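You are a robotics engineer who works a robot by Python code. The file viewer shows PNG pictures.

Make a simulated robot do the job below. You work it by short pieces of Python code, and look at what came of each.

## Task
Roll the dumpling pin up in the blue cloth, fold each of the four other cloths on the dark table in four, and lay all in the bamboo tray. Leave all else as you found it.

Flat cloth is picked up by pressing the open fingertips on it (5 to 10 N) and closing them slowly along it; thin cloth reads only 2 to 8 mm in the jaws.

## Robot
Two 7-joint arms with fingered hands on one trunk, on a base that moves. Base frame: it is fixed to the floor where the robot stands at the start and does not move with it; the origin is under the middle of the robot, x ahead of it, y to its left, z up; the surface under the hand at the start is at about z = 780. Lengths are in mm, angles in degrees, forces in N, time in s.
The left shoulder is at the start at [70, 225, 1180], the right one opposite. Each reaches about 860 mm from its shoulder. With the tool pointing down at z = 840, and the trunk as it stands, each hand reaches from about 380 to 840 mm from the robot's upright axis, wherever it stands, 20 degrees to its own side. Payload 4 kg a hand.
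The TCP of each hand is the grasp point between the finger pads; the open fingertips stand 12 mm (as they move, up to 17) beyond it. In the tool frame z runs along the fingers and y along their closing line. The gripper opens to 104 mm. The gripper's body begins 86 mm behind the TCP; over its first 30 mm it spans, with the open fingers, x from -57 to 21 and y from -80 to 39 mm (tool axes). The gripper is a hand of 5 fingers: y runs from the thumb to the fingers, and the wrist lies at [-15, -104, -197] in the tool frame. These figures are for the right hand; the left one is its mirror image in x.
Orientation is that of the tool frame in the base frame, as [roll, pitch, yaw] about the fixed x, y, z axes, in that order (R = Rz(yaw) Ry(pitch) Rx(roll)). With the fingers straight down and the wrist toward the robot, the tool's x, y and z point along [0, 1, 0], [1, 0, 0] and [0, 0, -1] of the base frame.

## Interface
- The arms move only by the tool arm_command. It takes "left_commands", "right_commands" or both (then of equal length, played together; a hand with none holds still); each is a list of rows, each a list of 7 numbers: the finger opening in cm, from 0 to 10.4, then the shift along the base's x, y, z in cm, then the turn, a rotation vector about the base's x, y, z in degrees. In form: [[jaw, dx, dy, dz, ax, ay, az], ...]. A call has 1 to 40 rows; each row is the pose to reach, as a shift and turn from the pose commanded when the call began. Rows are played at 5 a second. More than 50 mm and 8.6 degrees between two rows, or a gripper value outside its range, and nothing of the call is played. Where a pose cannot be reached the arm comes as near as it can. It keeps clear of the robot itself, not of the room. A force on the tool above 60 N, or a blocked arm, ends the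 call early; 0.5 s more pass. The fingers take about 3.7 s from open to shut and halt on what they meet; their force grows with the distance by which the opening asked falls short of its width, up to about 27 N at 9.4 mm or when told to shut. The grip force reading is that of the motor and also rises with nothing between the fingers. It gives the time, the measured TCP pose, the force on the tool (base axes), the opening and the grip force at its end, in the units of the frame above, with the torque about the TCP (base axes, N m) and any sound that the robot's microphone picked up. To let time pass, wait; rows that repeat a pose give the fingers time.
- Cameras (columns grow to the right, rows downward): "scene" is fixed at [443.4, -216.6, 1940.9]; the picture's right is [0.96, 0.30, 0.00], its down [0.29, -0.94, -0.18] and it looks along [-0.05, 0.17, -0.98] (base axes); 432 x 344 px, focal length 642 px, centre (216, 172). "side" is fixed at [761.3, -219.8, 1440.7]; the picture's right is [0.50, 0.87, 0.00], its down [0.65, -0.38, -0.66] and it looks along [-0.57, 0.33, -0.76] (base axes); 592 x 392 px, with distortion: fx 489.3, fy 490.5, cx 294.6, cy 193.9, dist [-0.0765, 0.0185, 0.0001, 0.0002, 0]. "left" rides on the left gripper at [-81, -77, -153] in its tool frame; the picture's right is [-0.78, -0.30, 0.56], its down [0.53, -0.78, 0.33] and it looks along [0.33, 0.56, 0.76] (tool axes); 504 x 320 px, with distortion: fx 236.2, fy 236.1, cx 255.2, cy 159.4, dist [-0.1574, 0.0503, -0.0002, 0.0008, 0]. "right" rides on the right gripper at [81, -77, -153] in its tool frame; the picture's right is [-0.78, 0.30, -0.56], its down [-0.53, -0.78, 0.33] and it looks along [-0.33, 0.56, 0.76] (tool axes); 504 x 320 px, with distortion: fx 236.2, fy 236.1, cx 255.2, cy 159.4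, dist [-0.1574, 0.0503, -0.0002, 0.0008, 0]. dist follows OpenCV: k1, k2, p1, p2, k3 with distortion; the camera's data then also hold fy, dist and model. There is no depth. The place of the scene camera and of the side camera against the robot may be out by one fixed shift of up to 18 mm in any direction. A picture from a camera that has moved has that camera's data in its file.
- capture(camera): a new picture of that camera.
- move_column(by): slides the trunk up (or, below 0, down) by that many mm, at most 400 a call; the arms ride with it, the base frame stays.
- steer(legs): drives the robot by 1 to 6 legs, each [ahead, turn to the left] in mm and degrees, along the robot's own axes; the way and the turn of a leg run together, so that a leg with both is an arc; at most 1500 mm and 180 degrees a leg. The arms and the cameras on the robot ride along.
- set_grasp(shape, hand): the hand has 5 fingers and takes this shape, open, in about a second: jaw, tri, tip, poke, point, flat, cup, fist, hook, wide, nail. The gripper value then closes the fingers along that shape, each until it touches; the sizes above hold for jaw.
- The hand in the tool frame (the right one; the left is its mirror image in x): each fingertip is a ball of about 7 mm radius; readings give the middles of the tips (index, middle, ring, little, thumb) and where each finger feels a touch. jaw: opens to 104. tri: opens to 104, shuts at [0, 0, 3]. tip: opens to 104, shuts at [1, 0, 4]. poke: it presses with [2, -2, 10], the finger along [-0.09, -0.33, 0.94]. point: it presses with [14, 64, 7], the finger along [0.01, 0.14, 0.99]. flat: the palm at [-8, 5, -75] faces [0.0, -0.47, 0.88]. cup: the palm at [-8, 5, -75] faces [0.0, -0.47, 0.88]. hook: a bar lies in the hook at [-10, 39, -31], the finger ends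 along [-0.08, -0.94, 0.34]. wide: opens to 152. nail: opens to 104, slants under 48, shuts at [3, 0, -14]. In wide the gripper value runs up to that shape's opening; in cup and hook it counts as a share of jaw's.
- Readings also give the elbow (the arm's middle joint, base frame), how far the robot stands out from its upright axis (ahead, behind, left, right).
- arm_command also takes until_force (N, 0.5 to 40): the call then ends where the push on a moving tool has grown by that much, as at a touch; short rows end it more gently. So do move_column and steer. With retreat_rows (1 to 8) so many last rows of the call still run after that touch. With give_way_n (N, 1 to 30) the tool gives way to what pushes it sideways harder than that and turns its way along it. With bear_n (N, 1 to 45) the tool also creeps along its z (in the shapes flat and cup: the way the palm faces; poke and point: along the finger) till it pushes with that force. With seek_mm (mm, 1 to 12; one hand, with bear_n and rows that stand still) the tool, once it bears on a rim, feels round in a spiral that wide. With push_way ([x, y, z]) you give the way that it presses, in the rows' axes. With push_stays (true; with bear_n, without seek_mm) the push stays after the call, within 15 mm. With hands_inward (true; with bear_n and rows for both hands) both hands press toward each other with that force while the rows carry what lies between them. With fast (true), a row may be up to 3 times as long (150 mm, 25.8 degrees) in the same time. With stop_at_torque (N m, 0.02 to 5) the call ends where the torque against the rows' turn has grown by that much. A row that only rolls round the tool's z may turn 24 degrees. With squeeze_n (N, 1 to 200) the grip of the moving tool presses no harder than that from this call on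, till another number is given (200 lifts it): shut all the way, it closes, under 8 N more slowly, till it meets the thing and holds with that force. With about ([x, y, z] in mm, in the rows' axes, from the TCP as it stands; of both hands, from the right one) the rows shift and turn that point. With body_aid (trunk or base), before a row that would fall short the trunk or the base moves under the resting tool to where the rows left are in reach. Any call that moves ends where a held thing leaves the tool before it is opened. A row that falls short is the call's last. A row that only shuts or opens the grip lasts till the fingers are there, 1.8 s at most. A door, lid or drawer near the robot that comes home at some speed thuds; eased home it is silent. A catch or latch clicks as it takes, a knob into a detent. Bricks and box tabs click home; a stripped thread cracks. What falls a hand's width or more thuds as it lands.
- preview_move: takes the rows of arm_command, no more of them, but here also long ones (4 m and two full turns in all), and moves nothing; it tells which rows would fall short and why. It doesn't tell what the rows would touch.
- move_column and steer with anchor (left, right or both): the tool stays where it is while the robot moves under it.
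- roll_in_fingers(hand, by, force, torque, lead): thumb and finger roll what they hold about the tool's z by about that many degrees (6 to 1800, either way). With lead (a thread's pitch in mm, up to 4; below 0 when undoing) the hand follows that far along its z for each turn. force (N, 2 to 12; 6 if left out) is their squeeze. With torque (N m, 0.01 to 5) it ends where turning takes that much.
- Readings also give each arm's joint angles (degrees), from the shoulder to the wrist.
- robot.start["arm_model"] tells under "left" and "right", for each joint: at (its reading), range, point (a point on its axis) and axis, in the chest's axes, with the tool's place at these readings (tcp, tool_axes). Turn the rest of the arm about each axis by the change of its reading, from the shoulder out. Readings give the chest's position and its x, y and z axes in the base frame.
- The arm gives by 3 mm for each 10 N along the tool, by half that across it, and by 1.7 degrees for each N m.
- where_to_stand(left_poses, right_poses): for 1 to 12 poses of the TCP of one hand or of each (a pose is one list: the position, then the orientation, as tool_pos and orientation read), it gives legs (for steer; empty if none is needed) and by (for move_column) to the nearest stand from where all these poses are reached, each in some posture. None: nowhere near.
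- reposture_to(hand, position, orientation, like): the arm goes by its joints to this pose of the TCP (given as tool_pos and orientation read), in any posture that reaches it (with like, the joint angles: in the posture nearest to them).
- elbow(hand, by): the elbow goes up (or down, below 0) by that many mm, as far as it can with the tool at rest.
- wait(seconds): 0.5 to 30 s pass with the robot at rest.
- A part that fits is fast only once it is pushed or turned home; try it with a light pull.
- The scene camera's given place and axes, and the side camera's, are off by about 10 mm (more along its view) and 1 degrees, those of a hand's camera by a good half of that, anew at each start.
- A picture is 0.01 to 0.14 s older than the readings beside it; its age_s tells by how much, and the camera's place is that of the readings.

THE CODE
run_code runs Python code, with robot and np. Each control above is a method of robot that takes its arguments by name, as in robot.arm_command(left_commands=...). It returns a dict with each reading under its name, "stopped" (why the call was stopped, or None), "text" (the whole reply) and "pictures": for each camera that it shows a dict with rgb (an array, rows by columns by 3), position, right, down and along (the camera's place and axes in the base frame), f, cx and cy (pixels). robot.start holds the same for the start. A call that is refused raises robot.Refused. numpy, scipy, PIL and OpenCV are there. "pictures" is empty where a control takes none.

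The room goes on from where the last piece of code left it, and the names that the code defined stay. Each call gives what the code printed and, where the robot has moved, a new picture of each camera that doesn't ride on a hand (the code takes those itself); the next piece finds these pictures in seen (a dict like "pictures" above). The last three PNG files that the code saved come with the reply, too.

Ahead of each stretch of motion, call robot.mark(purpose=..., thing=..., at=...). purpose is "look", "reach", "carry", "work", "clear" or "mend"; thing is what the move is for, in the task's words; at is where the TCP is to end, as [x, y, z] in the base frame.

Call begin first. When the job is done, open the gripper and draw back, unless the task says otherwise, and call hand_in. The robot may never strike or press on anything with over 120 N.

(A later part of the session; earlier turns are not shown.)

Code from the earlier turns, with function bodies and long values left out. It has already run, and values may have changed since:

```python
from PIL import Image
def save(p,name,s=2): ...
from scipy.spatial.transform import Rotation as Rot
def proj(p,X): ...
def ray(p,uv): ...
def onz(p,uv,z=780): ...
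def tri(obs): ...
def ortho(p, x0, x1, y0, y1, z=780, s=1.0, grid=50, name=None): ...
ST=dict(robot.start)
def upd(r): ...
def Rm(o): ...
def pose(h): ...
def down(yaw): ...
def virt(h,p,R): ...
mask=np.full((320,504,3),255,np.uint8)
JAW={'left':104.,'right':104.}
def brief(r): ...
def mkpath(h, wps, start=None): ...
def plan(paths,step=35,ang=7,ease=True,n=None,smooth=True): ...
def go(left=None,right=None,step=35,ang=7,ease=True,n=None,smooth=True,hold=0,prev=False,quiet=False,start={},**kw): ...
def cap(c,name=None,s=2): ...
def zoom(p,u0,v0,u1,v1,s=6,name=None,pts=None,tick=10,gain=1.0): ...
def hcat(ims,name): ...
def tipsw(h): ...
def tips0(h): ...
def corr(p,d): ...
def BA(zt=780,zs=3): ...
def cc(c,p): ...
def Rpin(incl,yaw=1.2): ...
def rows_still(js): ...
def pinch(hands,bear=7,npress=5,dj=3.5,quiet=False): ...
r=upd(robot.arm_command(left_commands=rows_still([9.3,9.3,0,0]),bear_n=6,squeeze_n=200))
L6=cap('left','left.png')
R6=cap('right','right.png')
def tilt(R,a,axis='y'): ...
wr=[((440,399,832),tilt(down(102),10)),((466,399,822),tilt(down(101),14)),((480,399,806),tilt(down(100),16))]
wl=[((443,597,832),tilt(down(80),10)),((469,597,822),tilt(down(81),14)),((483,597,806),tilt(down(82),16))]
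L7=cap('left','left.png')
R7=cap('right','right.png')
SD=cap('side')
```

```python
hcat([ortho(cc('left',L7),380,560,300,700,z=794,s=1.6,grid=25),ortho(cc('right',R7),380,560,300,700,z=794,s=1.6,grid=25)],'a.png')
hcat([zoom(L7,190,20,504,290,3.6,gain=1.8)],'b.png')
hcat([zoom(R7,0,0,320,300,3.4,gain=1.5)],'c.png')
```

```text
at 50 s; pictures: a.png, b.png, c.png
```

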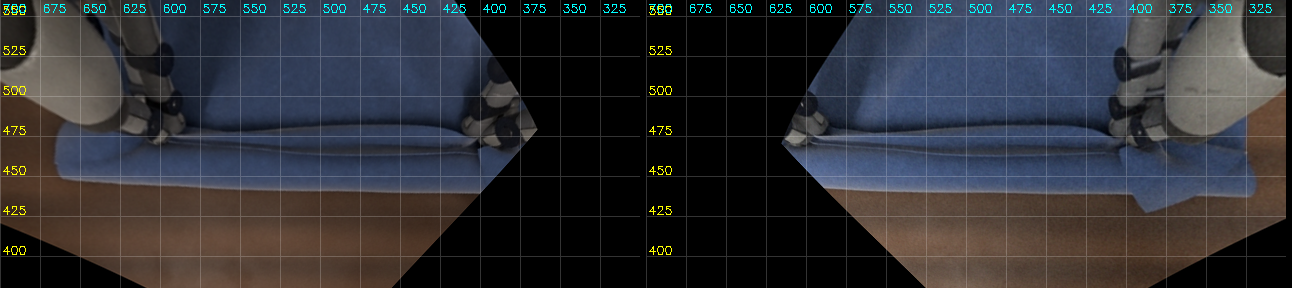

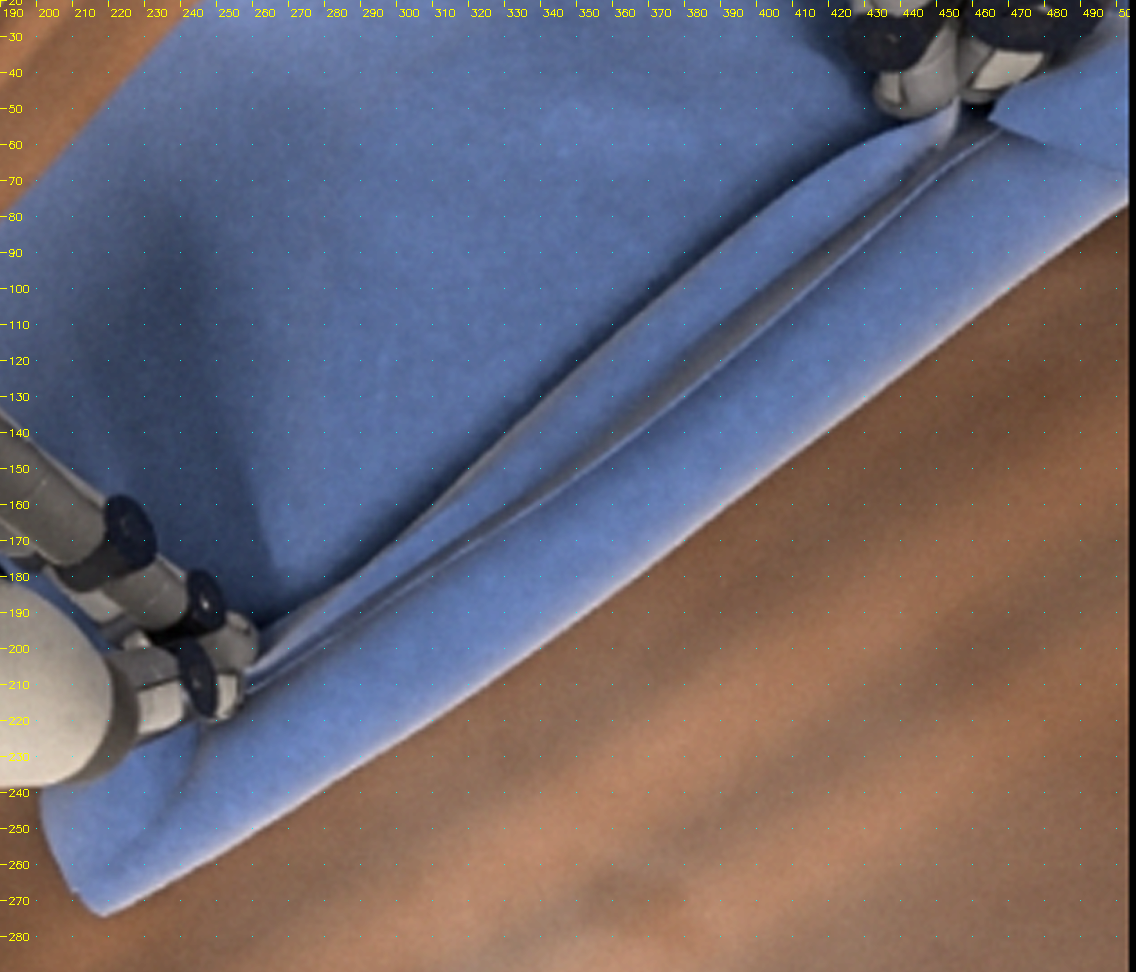

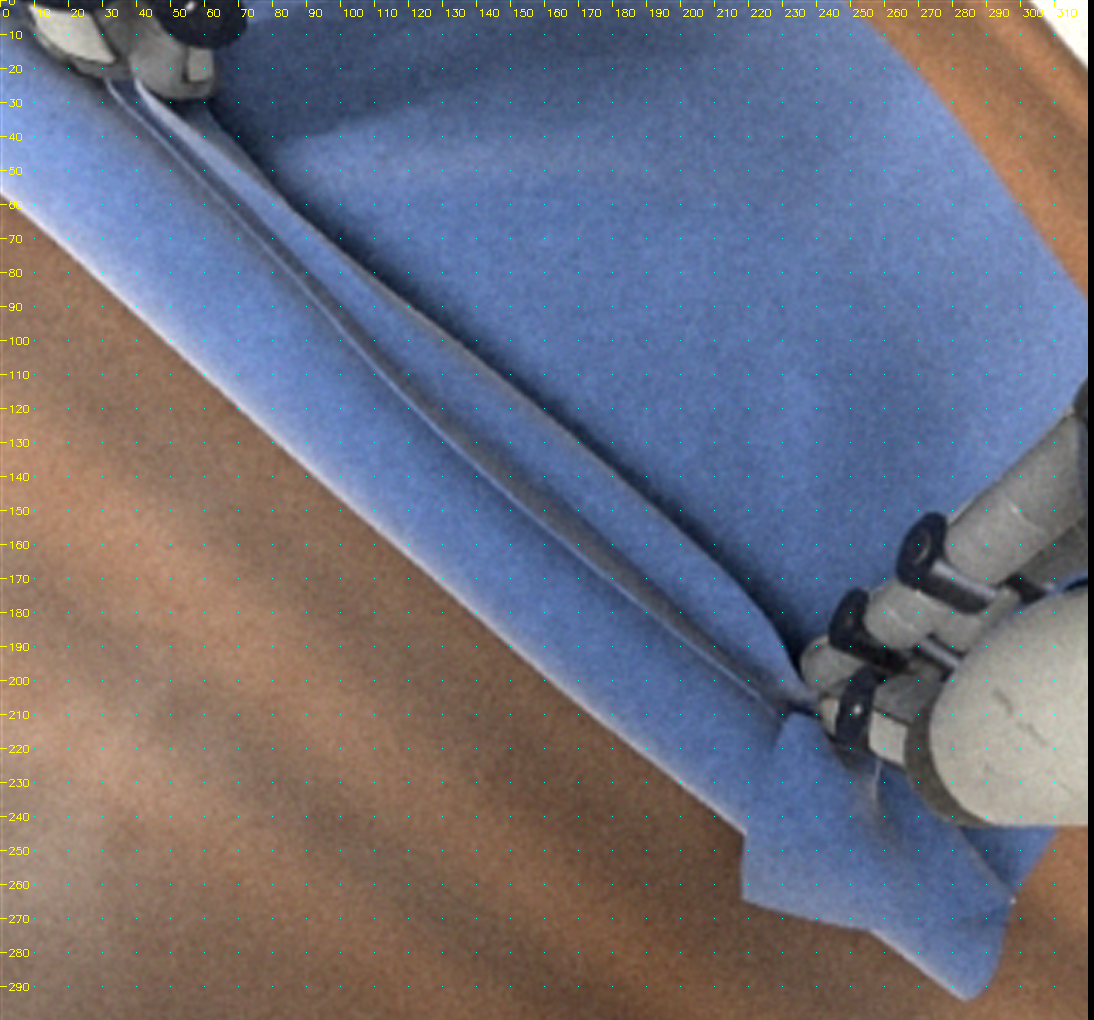

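```python
robot.mark(purpose='clear',thing='blue cloth',at=[480,420,850])
wr=[((490,399,802),tilt(down(100),16),22),((500,401,815),tilt(down(100),12),36),((480,410,860),tilt(down(98),0),56)]
wl=[((493,597,802),tilt(down(82),16),22),((503,595,815),tilt(down(82),12),36),((483,600,860),tilt(down(80),0),56)]
go(right=wr[:1],left=wl[:1],n=5,ease=False,quiet=True)
go(right=wr[1:],left=wl[1:],step=14,ang=4)
L8=cap('left','left.png');R8=cap('right','right.png');SD=cap('side')
zoom(SD,420,80,592,290,4,'a.png',gain=1.4);
```

```text
t=53.0 stopped=None
 L [483.7, 599.9, 859.8] [-179.7, 0.0, 79.9] F=[1.2, 0.7, 0.7] open=54.0 grip=0.0
 R [479.8, 409.8, 860.6] [-179.9, -0.4, 98.2] F=[-0.6, 0.4, -2.3] open=55.2 grip=0.1
  left joints allow a turn about the tool's z of: [40.0, -120.0]
  right joints allow a turn about the tool's z of: [50.0, -210.0]
at 53 s; pictures: scene, side, left.png, right.png, a.png
```

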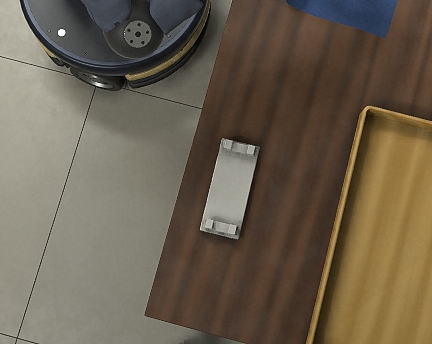

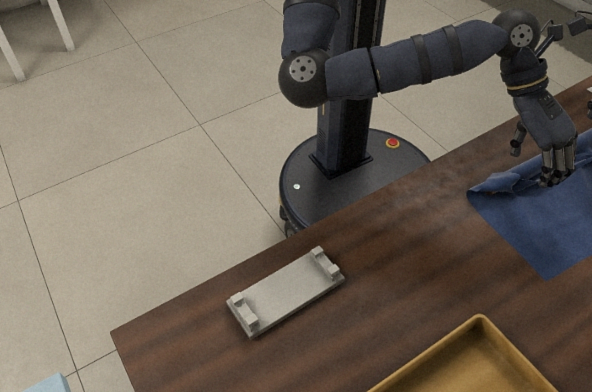

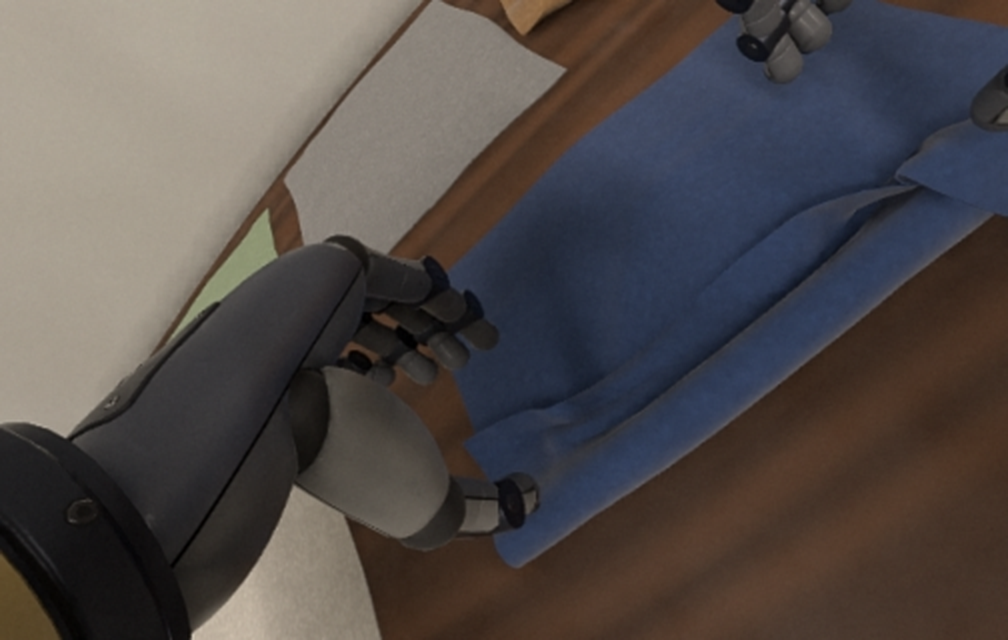

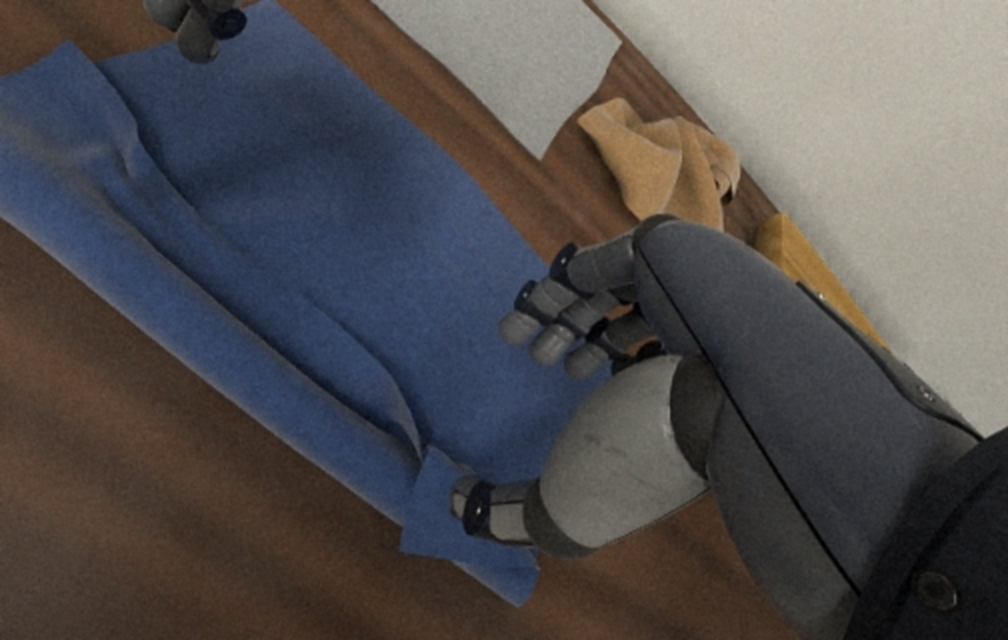

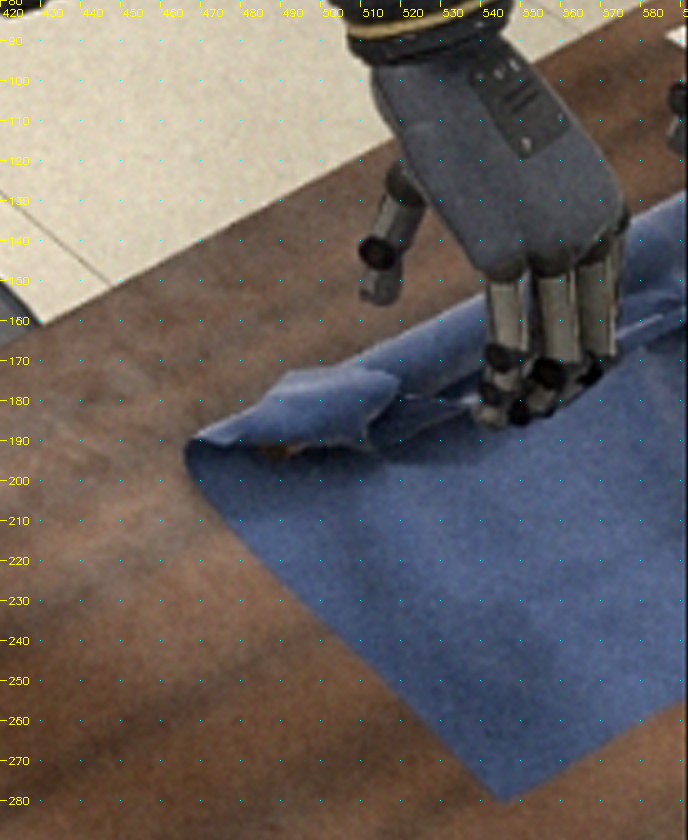

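```python
a=np.hstack([ortho(cc('left',L8),400,690,300,700,z=783,s=1.6,grid=25),ortho(cc('right',R8),400,690,300,700,z=783,s=1.6,grid=25)])
b=np.hstack([ortho(cc('left',L8),400,540,300,700,z=794,s=1.6,grid=25),ortho(cc('right',R8),400,540,300,700,z=794,s=1.6,grid=25)])
Image.fromarray(np.clip(np.vstack([a,b])*1.4,0,255).astype(np.uint8)).save('a.png')
```

```text
at 53 s; pictures: a.png
```

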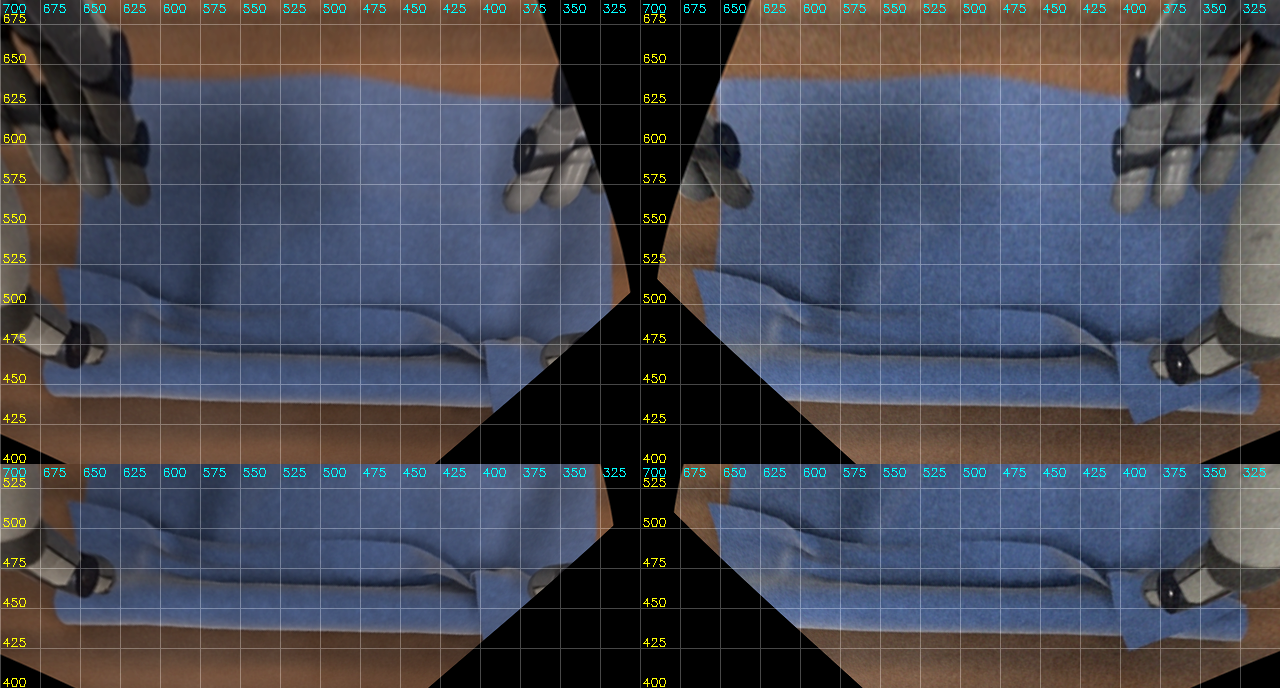

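```python
RF=tilt(down(90),-28)
wl=[((520,680,900),down(66),70),((600,740,900),down(35),80)]
wr=[((450,470,865),tilt(down(94),-12),80),((400,505,850),RF,104)]
go(right=wr,left=wl,prev=True)
for x in (340,400,560,660):
    go(right=[((x,505,742),RF)],prev=True)
```

```text
9 rows: every row is in reach
7 rows: every row is in reach
6 rows: every row is in reach
6 rows: every row is in reach
8 rows: every row is in reach
at 53 s; pictures: scene, side
```

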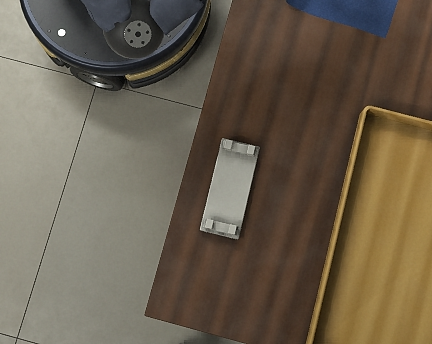

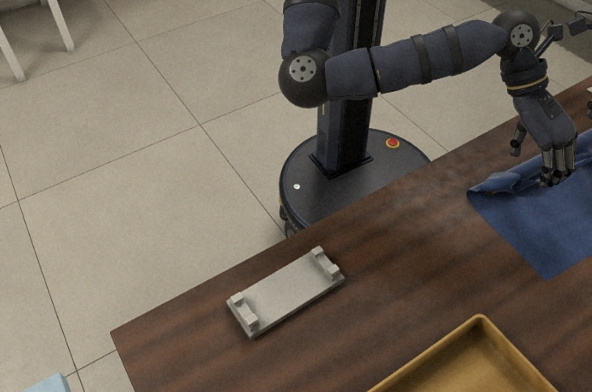

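```python
ims=[]
for pos,yaw in [((600,740,900),35),((640,720,880),15),((620,760,860),10),((680,700,900),0)]:
    c=virt('left',pos,down(yaw)); c['rgb']=mask
    ims.append(ortho(c,350,750,250,750,s=0.6,grid=100))
    go(left=[(pos,down(yaw))],prev=True)
hcat(ims,'a.png')
```

```text
8 rows: every row is in reach
11 rows: every row is in reach
11 rows: every row is in reach
13 rows: left hand would fall short: row 11, 12, 13 (row 11: the arm is stretched; short by 4.0 mm and 1.0 degrees; no clear posture reaches the last pose from here; it does with the base 100.0 mm ahead and 0.0 to the left; it does with the tool turned by [0.0, -30.0, 0.0] degrees about the base axes; with body_aid the robot looks for a place from which the rows are in reach)
at 53 s; pictures: scene, side, a.png
```

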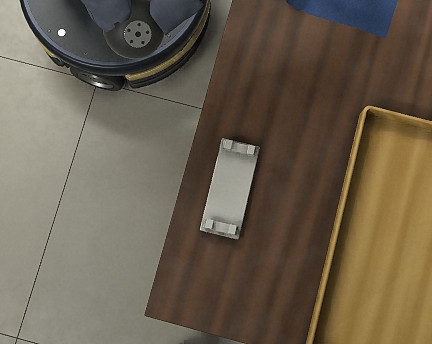

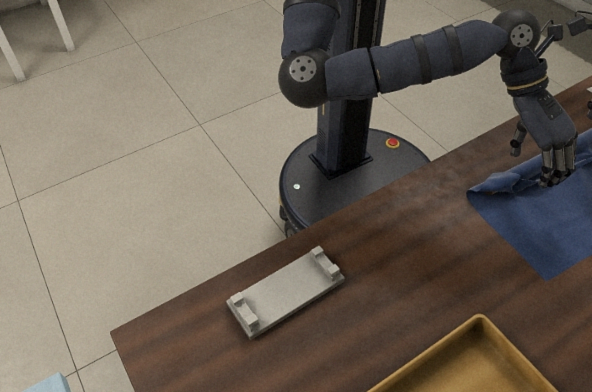

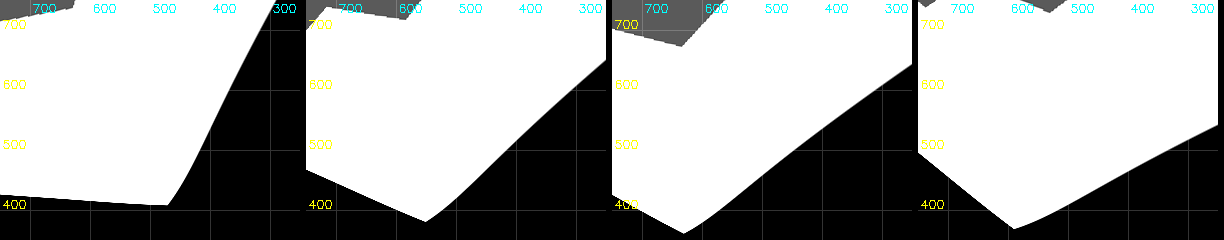

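```python
robot.mark(purpose='reach',thing='dumpling pin in the blue cloth',at=[400,505,745])
wl=[((525,680,885),down(62),54),((590,730,900),down(35),54)]
wr=[((450,470,860),tilt(down(94),-12),80),((400,505,850),RF,104)]
go(right=wr,left=wl,step=30)
r=upd(robot.set_grasp(shape='flat',hand='right')); brief(r); JAW['right']=104.
print(r['right_fingertips']); print((tipsw('right')-pose('right')[0]).round(1))
L9=cap('left','left.png');R9=cap('right','right.png')
```

```text
t=55.1 stopped=None
 L [589.8, 730.0, 900.4] [179.9, 0.0, 35.2] F=[1.3, 2.9, -0.8] open=54.3 grip=0.1
 R [399.7, 505.3, 849.5] [152.0, 0.1, 89.7] F=[0.1, 1.0, 0.7] open=102.0 grip=0.0
  left joints allow a turn about the tool's z of: [50.0, -180.0]
  right joints allow a turn about the tool's z of: [50.0, -270.0]
t=56.0 stopped=None
 L [589.7, 730.8, 899.6] [179.9, -0.1, 35.3] F=[1.0, 2.8, 0.1] open=54.3 grip=0.0
 R [400.0, 505.1, 849.6] [152.0, 0.1, 89.7] F=[0.1, 0.9, 1.0] open=96.0 grip=0.1
[[10.6, 95.0, -23.0], [-11.2, 100.8, -14.8], [-31.8, 94.9, -20.9], [-53.0, 71.3, -30.0], [45.6, 53.0, -45.3]]
[[ 73.1  10.3  64.9]
 [ 82.  -11.5  60.4]
 [ 73.8 -32.1  63.1]
 [ 48.6 -53.2  60.1]
 [ 25.8  45.6  64.8]]
at 56 s; pictures: scene, side, left.png, right.png
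```

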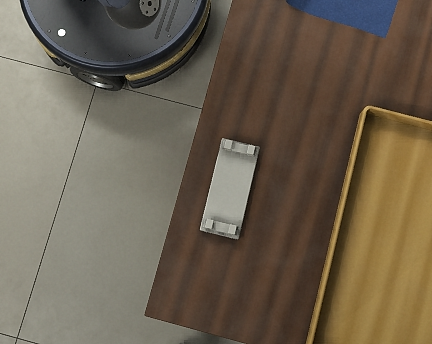

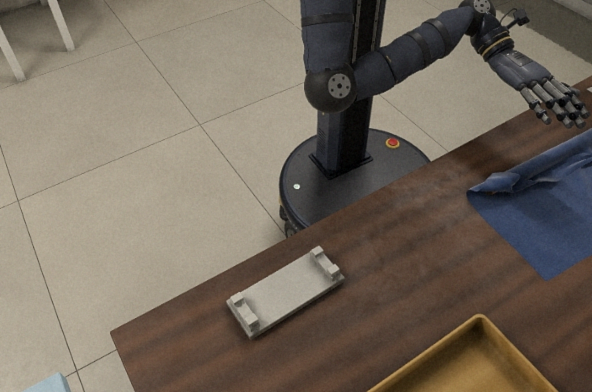

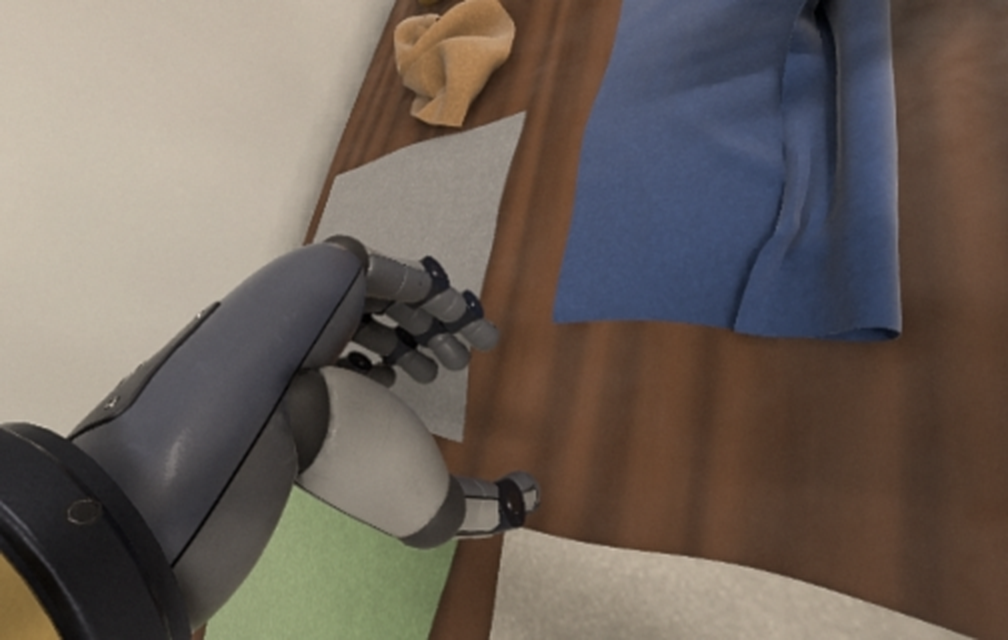

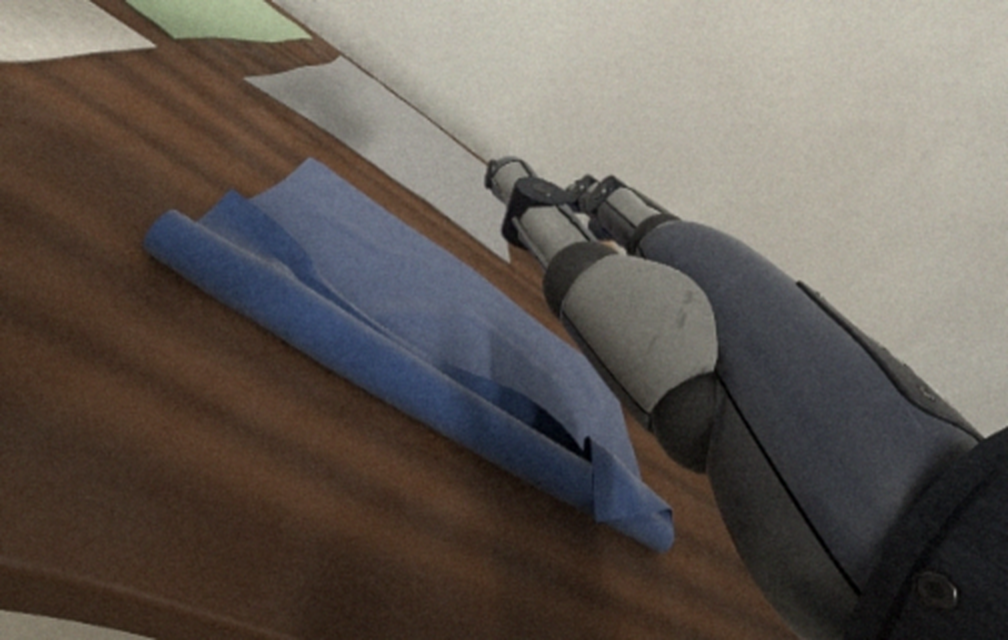

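```python
RF=tilt(down(90),-31)
go(right=[((386,503,790),RF),((386,503,753),RF)],step=20)
robot.mark(purpose='work',thing='roll the dumpling pin up in the blue cloth',at=[436,503,748])
def stroke(dx,n,pre=4,bear=6,dy=0,h='right',dyaw=0):
    rows=[[10.4,0,0,0,0,0,0]]*pre+[[10.4,dx/10*(i+1)/n,dy/10*(i+1)/n,0,0,0,dyaw*(i+1)/n] for i in range(n)]
    r=upd(robot.arm_command(**{h+'_commands':rows},bear_n=bear)); brief(r); return r
stroke(50,9)
def rollview(z=790):
    global Lr,Rr,SD
    Lr=cap('left');Rr=cap('right');SD=cap('side')
    hcat([zoom(Lr,250,0,504,220,3,gain=1.4,tick=20),zoom(SD,450,110,592,300,3.4,gain=1.5,tick=20)],'a.png')
    save(Rr,'right.png')
    ortho(cc('left',Lr),400,700,300,700,z=z,s=1.6,grid=25,name='b.png')
rollview()
```

```text
t=57.7 stopped=None
 L [589.7, 730.7, 899.7] [179.9, -0.1, 35.3] F=[1.1, 2.6, 0.5] open=54.3 grip=0.0
 R [386.0, 503.0, 753.5] [149.2, 0.0, 90.2] F=[0.8, 2.6, -1.0] open=96.0 grip=0.0
  right joints allow a turn about the tool's z of: [70.0, -130.0]
t=60.8 stopped=None
 L [589.2, 730.7, 900.1] [179.9, -0.1, 35.3] F=[1.3, 2.7, 0.6] open=54.3 grip=0.0
 R [437.3, 504.0, 736.1] [148.6, -0.1, 90.2] F=[-2.6, 0.5, 5.6] open=0.0 grip=0.0
  right joints allow a turn about the tool's z of: [70.0, -120.0]
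  right_touch: [-, -, -, [-56.2, 73.0, -36.7], -]
at 62 s; pictures: scene, side, a.png, right.png, b.png
```

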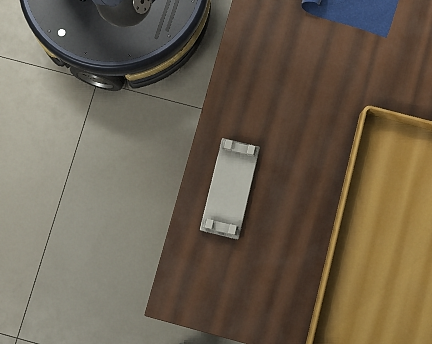

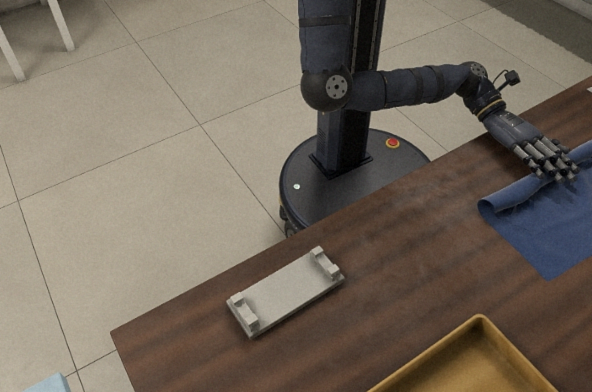

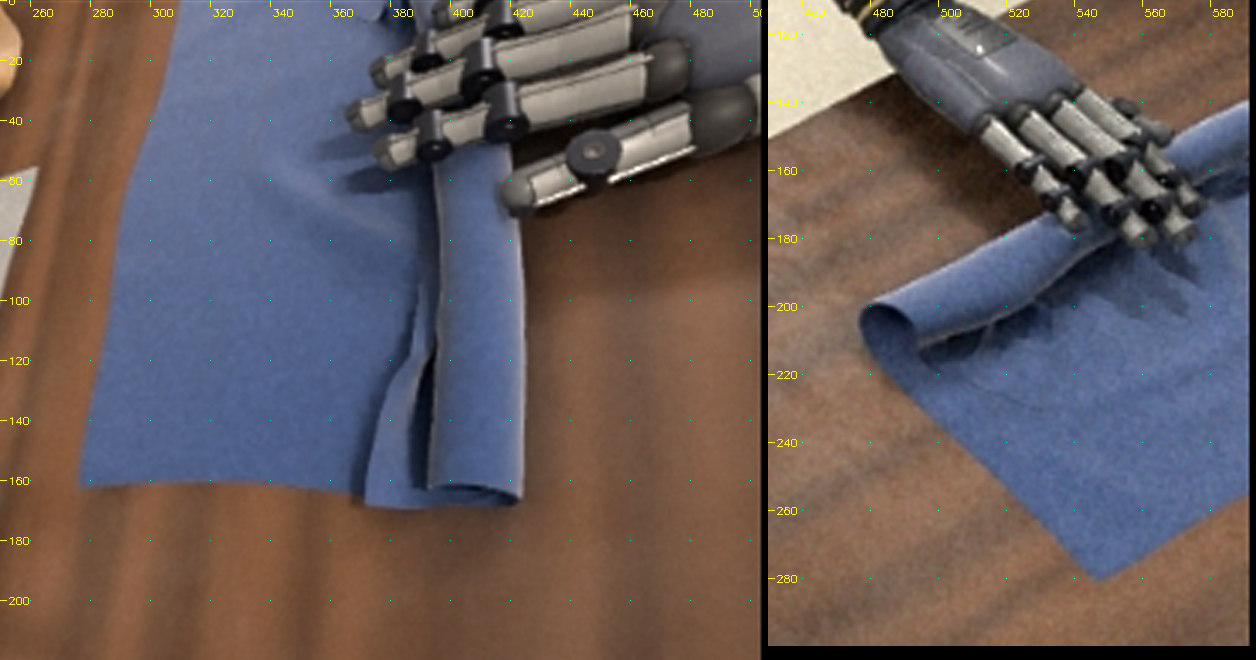

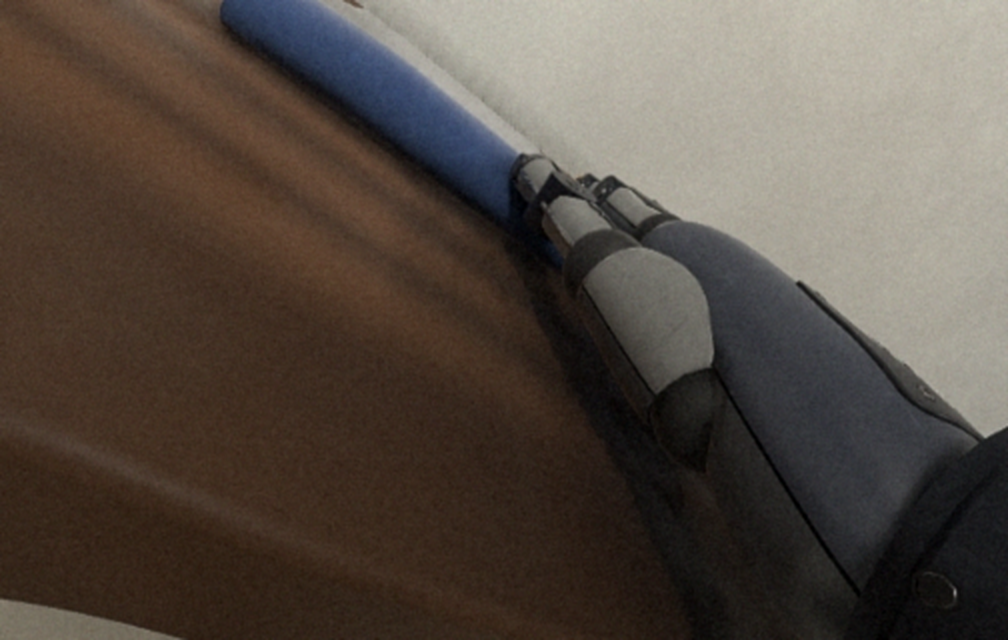

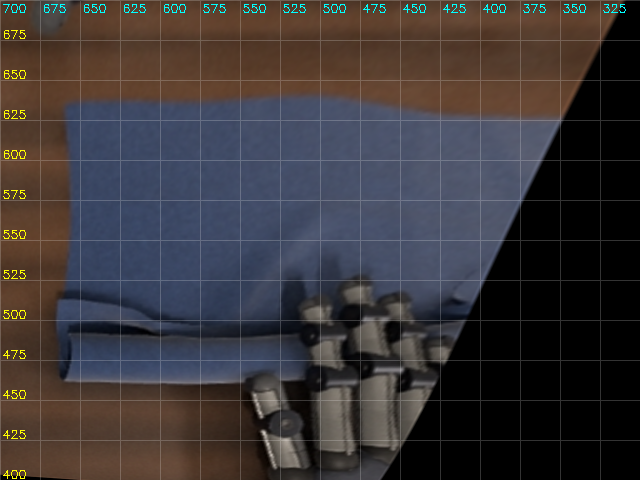

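```python
print(ST['right_fingertips']); print(tipsw('right').round(1)); print(ST['right_joint angles'],ST['right_elbow'],ST['right_wrist_torque'])
p,R=pose('right'); print('palm',(p+R.apply([-8,5,-75])).round(1),'wrist',(p+R.apply([-15,-104,-197])).round(1),'cam',(p+R.apply([81,-77,-153])).round(1))
```

```text
[[12.2, 96.0, -24.9], [-10.6, 104.9, -18.2], [-31.4, 97.3, -23.1], [-56.1, 78.1, -39.7], [41.0, 57.1, -47.9]]
[[506.2 516.3 807.4]
 [517.4 493.6 806.3]
 [508.4 472.7 806.5]
 [483.5 447.9 810.6]
 [460.9 545.  806.8]]
[29.4, 18.4, -83.4, 96.6, -37.8, -76.6, 92.2] [175.0, 190.0, 904.0] [-0.18, -0.3, -0.19]
palm [402.5 495.8 802.7] wrist [245.9 488.1 850. ] cam [291.6 584.3 826.7]
at 62 s; pictures: none, as the robot has not moved
```

```python
robot.mark(purpose='work',thing='roll the dumpling pin up in the blue cloth',at=[540,503,742])
n=17
rows=[]
for i in range(n):
    f=min(1,(i+1)/6); rows.append([10.4,(110*(i+1)/n-7.1*f)/10,0,4.6*f/10,0,6*f,0])
r=upd(robot.arm_command(right_commands=rows,bear_n=6)); brief(r); print(tipsw('right').round(1))
rollview()
```

```text
t=66.1 stopped=None
 L [589.1, 730.4, 900.3] [179.9, -0.1, 35.3] F=[1.5, 1.9, 0.3] open=54.3 grip=0.0
 R [540.6, 503.0, 746.2] [154.7, -0.5, 90.3] F=[-0.7, -2.3, 6.2] open=0.0 grip=0.0
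  right joints allow a turn about the tool's z of: [60.0, -200.0]
[[617.  514.6 807.8]
 [627.7 492.3 807.4]
 [618.8 471.  809.6]
 [593.6 447.5 810.4]
 [571.5 543.  811.9]]
at 66 s; pictures: scene, side, a.png, right.png, b.png
```

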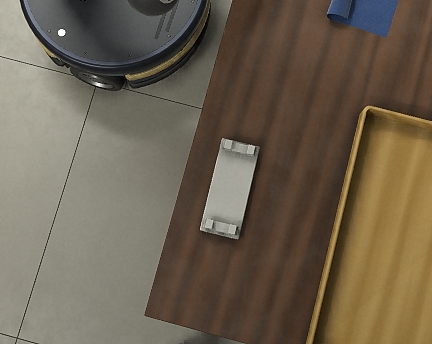

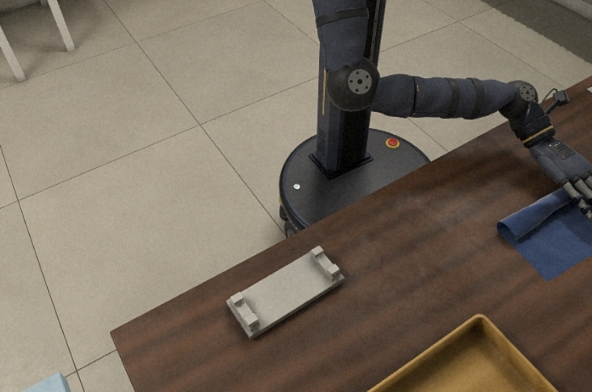

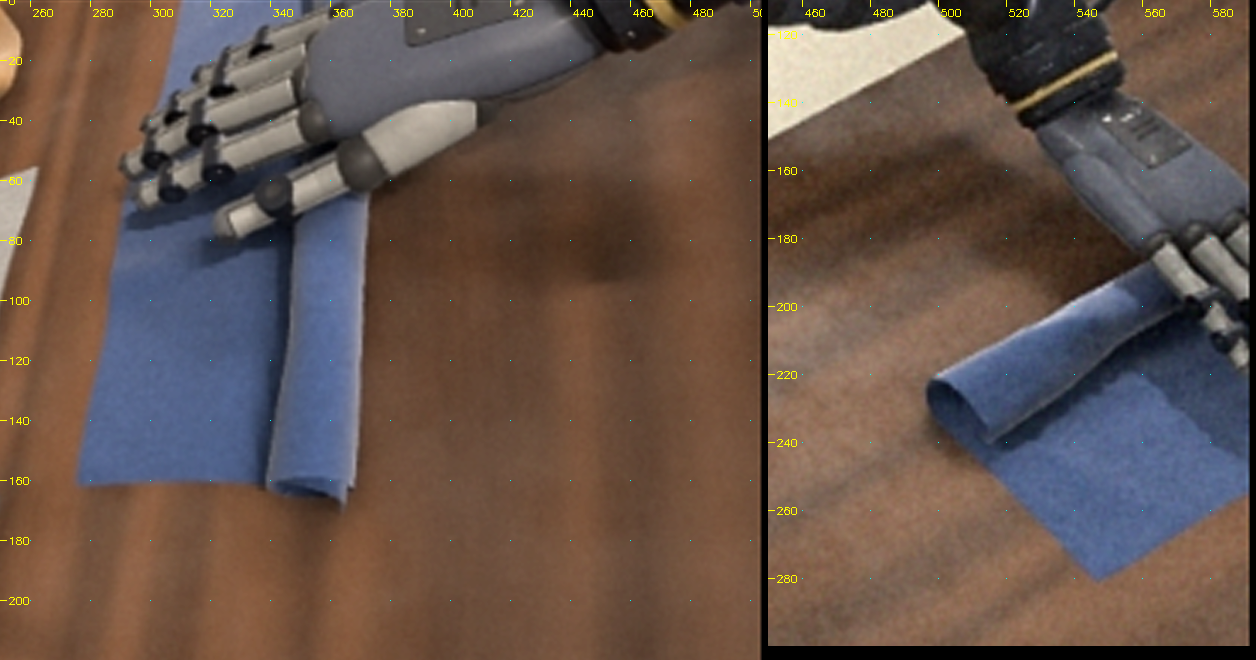

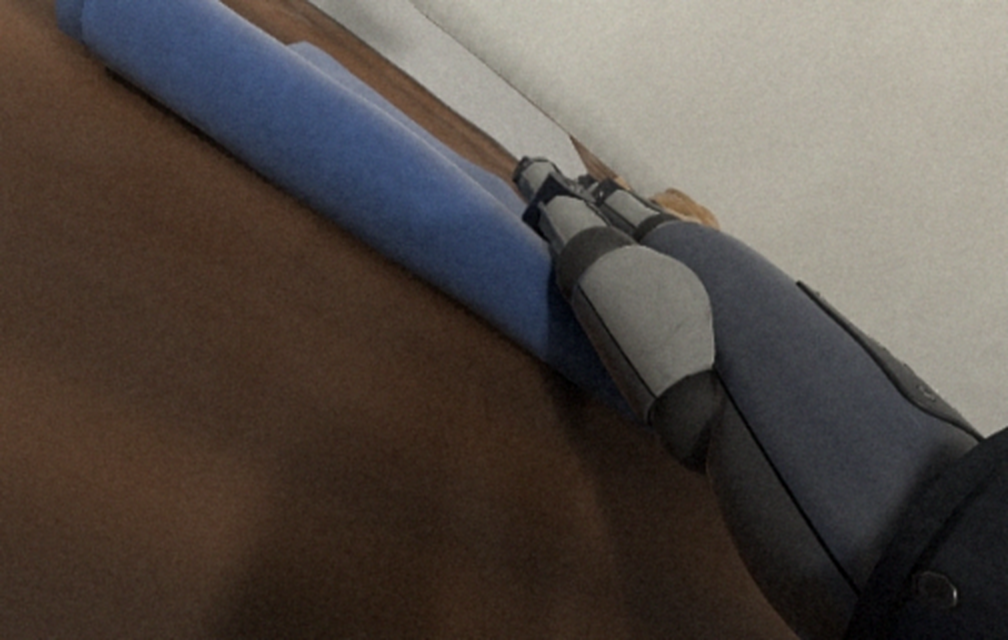

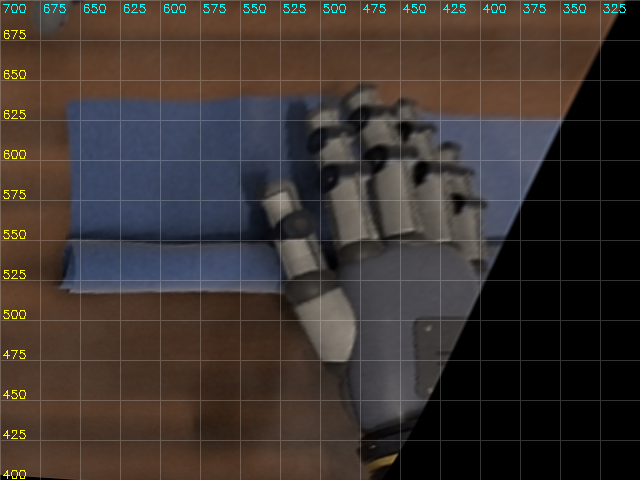

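```python
RF=tilt(down(90),-28)
go(right=[((535,503,768),RF),((485,503,770),RF),((470,503,750),RF)],step=20)
n=26; rows=[[10.4,0,0,0,0,0,0]]*3
for i in range(n):
    f=np.clip((i-3)/8,0,1); rows.append([10.4,(190*(i+1)/n-3.5*f)/10,0,2.3*f/10,0,3*f,0])
r=upd(robot.arm_command(right_commands=rows,bear_n=6)); brief(r); print(tipsw('right').round(1))
rollview()
```

```text
t=67.8 stopped=None
 L [589.7, 730.7, 899.7] [179.9, -0.1, 35.3] F=[2.7, 1.7, 0.0] open=54.3 grip=0.0
 R [469.6, 503.1, 746.1] [152.3, 0.4, 89.7] F=[0.1, 1.4, -0.6] open=0.0 grip=0.1
  right joints allow a turn about the tool's z of: [60.0, -110.0]
t=74.1 stopped=None
 L [589.2, 730.6, 900.2] [179.9, -0.1, 35.3] F=[2.1, 1.3, -0.1] open=54.3 grip=0.0
 R [655.8, 503.1, 744.9] [155.6, 0.1, 89.8] F=[-1.7, 0.0, 6.1] open=0.0 grip=0.0
  right joints allow a turn about the tool's z of: [40.0, -50.0]
[[733.3 514.6 805.1]
 [744.5 491.5 805.9]
 [734.8 471.  807.4]
 [709.4 447.8 808.8]
 [688.4 544.  811.6]]
at 74 s; pictures: scene, side, a.png, right.png, b.png
```

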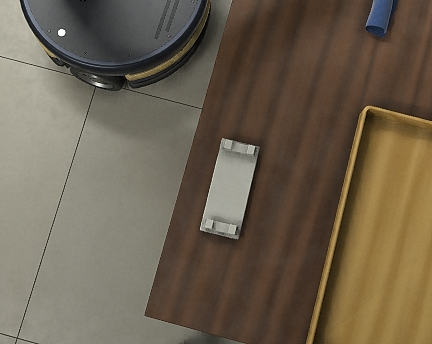

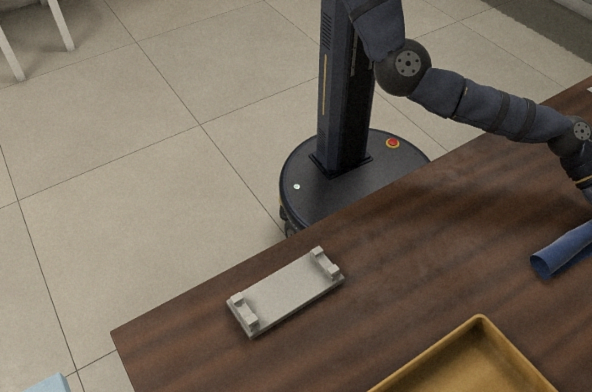

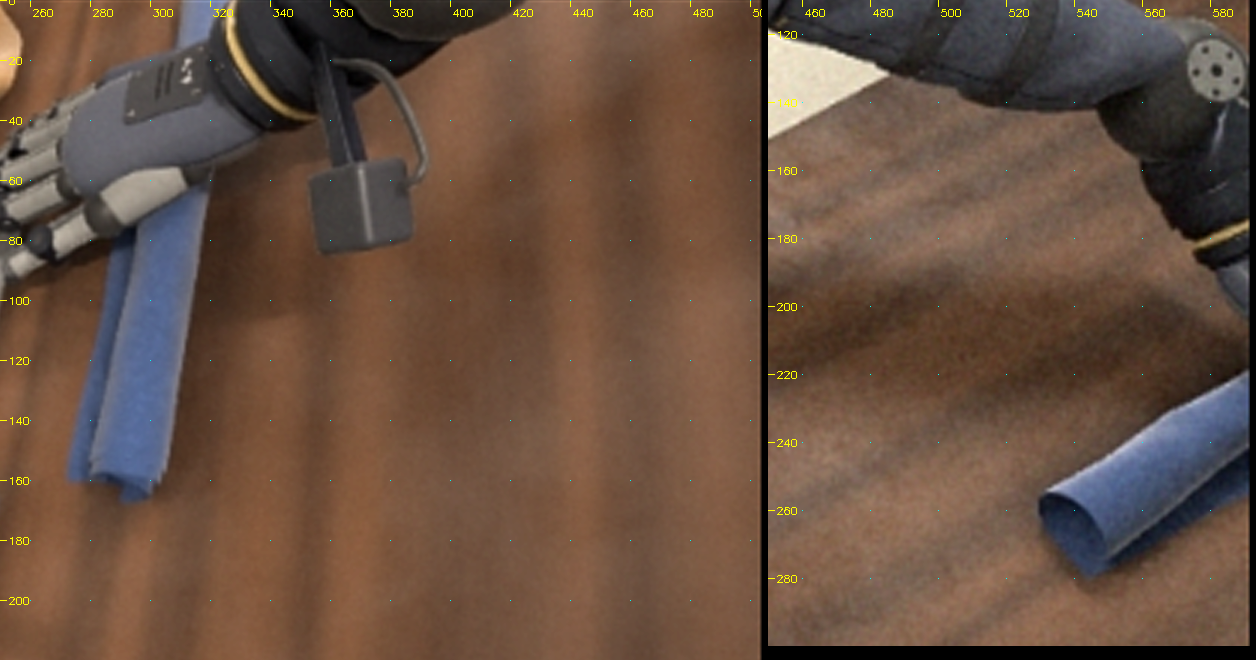

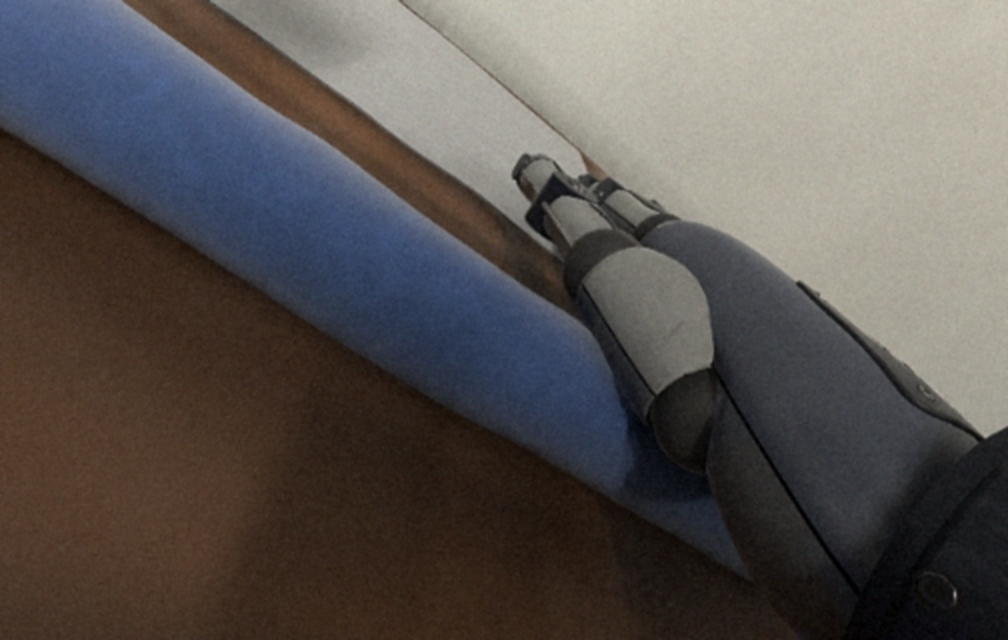

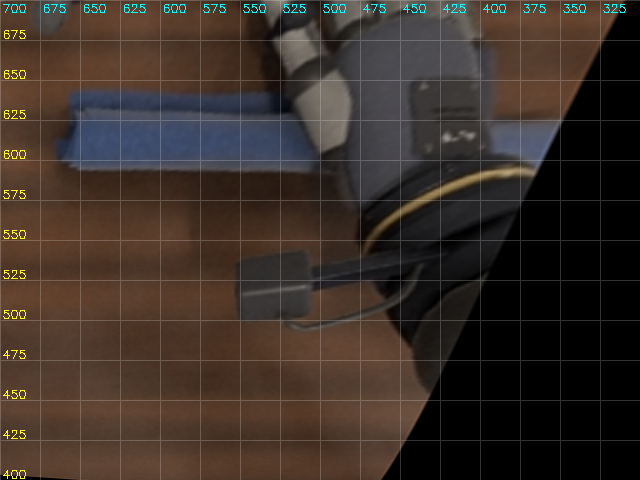

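```python
p,R=pose('right'); go(right=[(p+[70,0,0],R)],prev=True)
stroke(70,11,pre=0,bear=6)
rollview()
```

```text
2 rows: right hand would fall short: row 2 (row 2: the arm is stretched; short by 11.0 mm and 0.0 degrees; the last pose is in reach with the trunk moved by -150.0 mm; with body_aid the robot looks for a place from which the rows are in reach)
t=76.6 stopped=None
 L [589.8, 730.6, 900.3] [179.9, -0.1, 35.3] F=[1.1, 0.6, 0.5] open=54.3 grip=0.1
 R [715.0, 502.4, 739.2] [155.3, 0.4, 89.6] F=[-1.7, -0.1, 0.9] open=0.0 grip=0.0
  right hand out of reach, approached as far as the arm can: row 10 (row 10: the arm is stretched; short by 4.0 mm and 0.0 degrees)
  right joints allow a turn about the tool's z of: [0.0, 0.0]
at 77 s; pictures: scene, side, a.png, right.png, b.png
```

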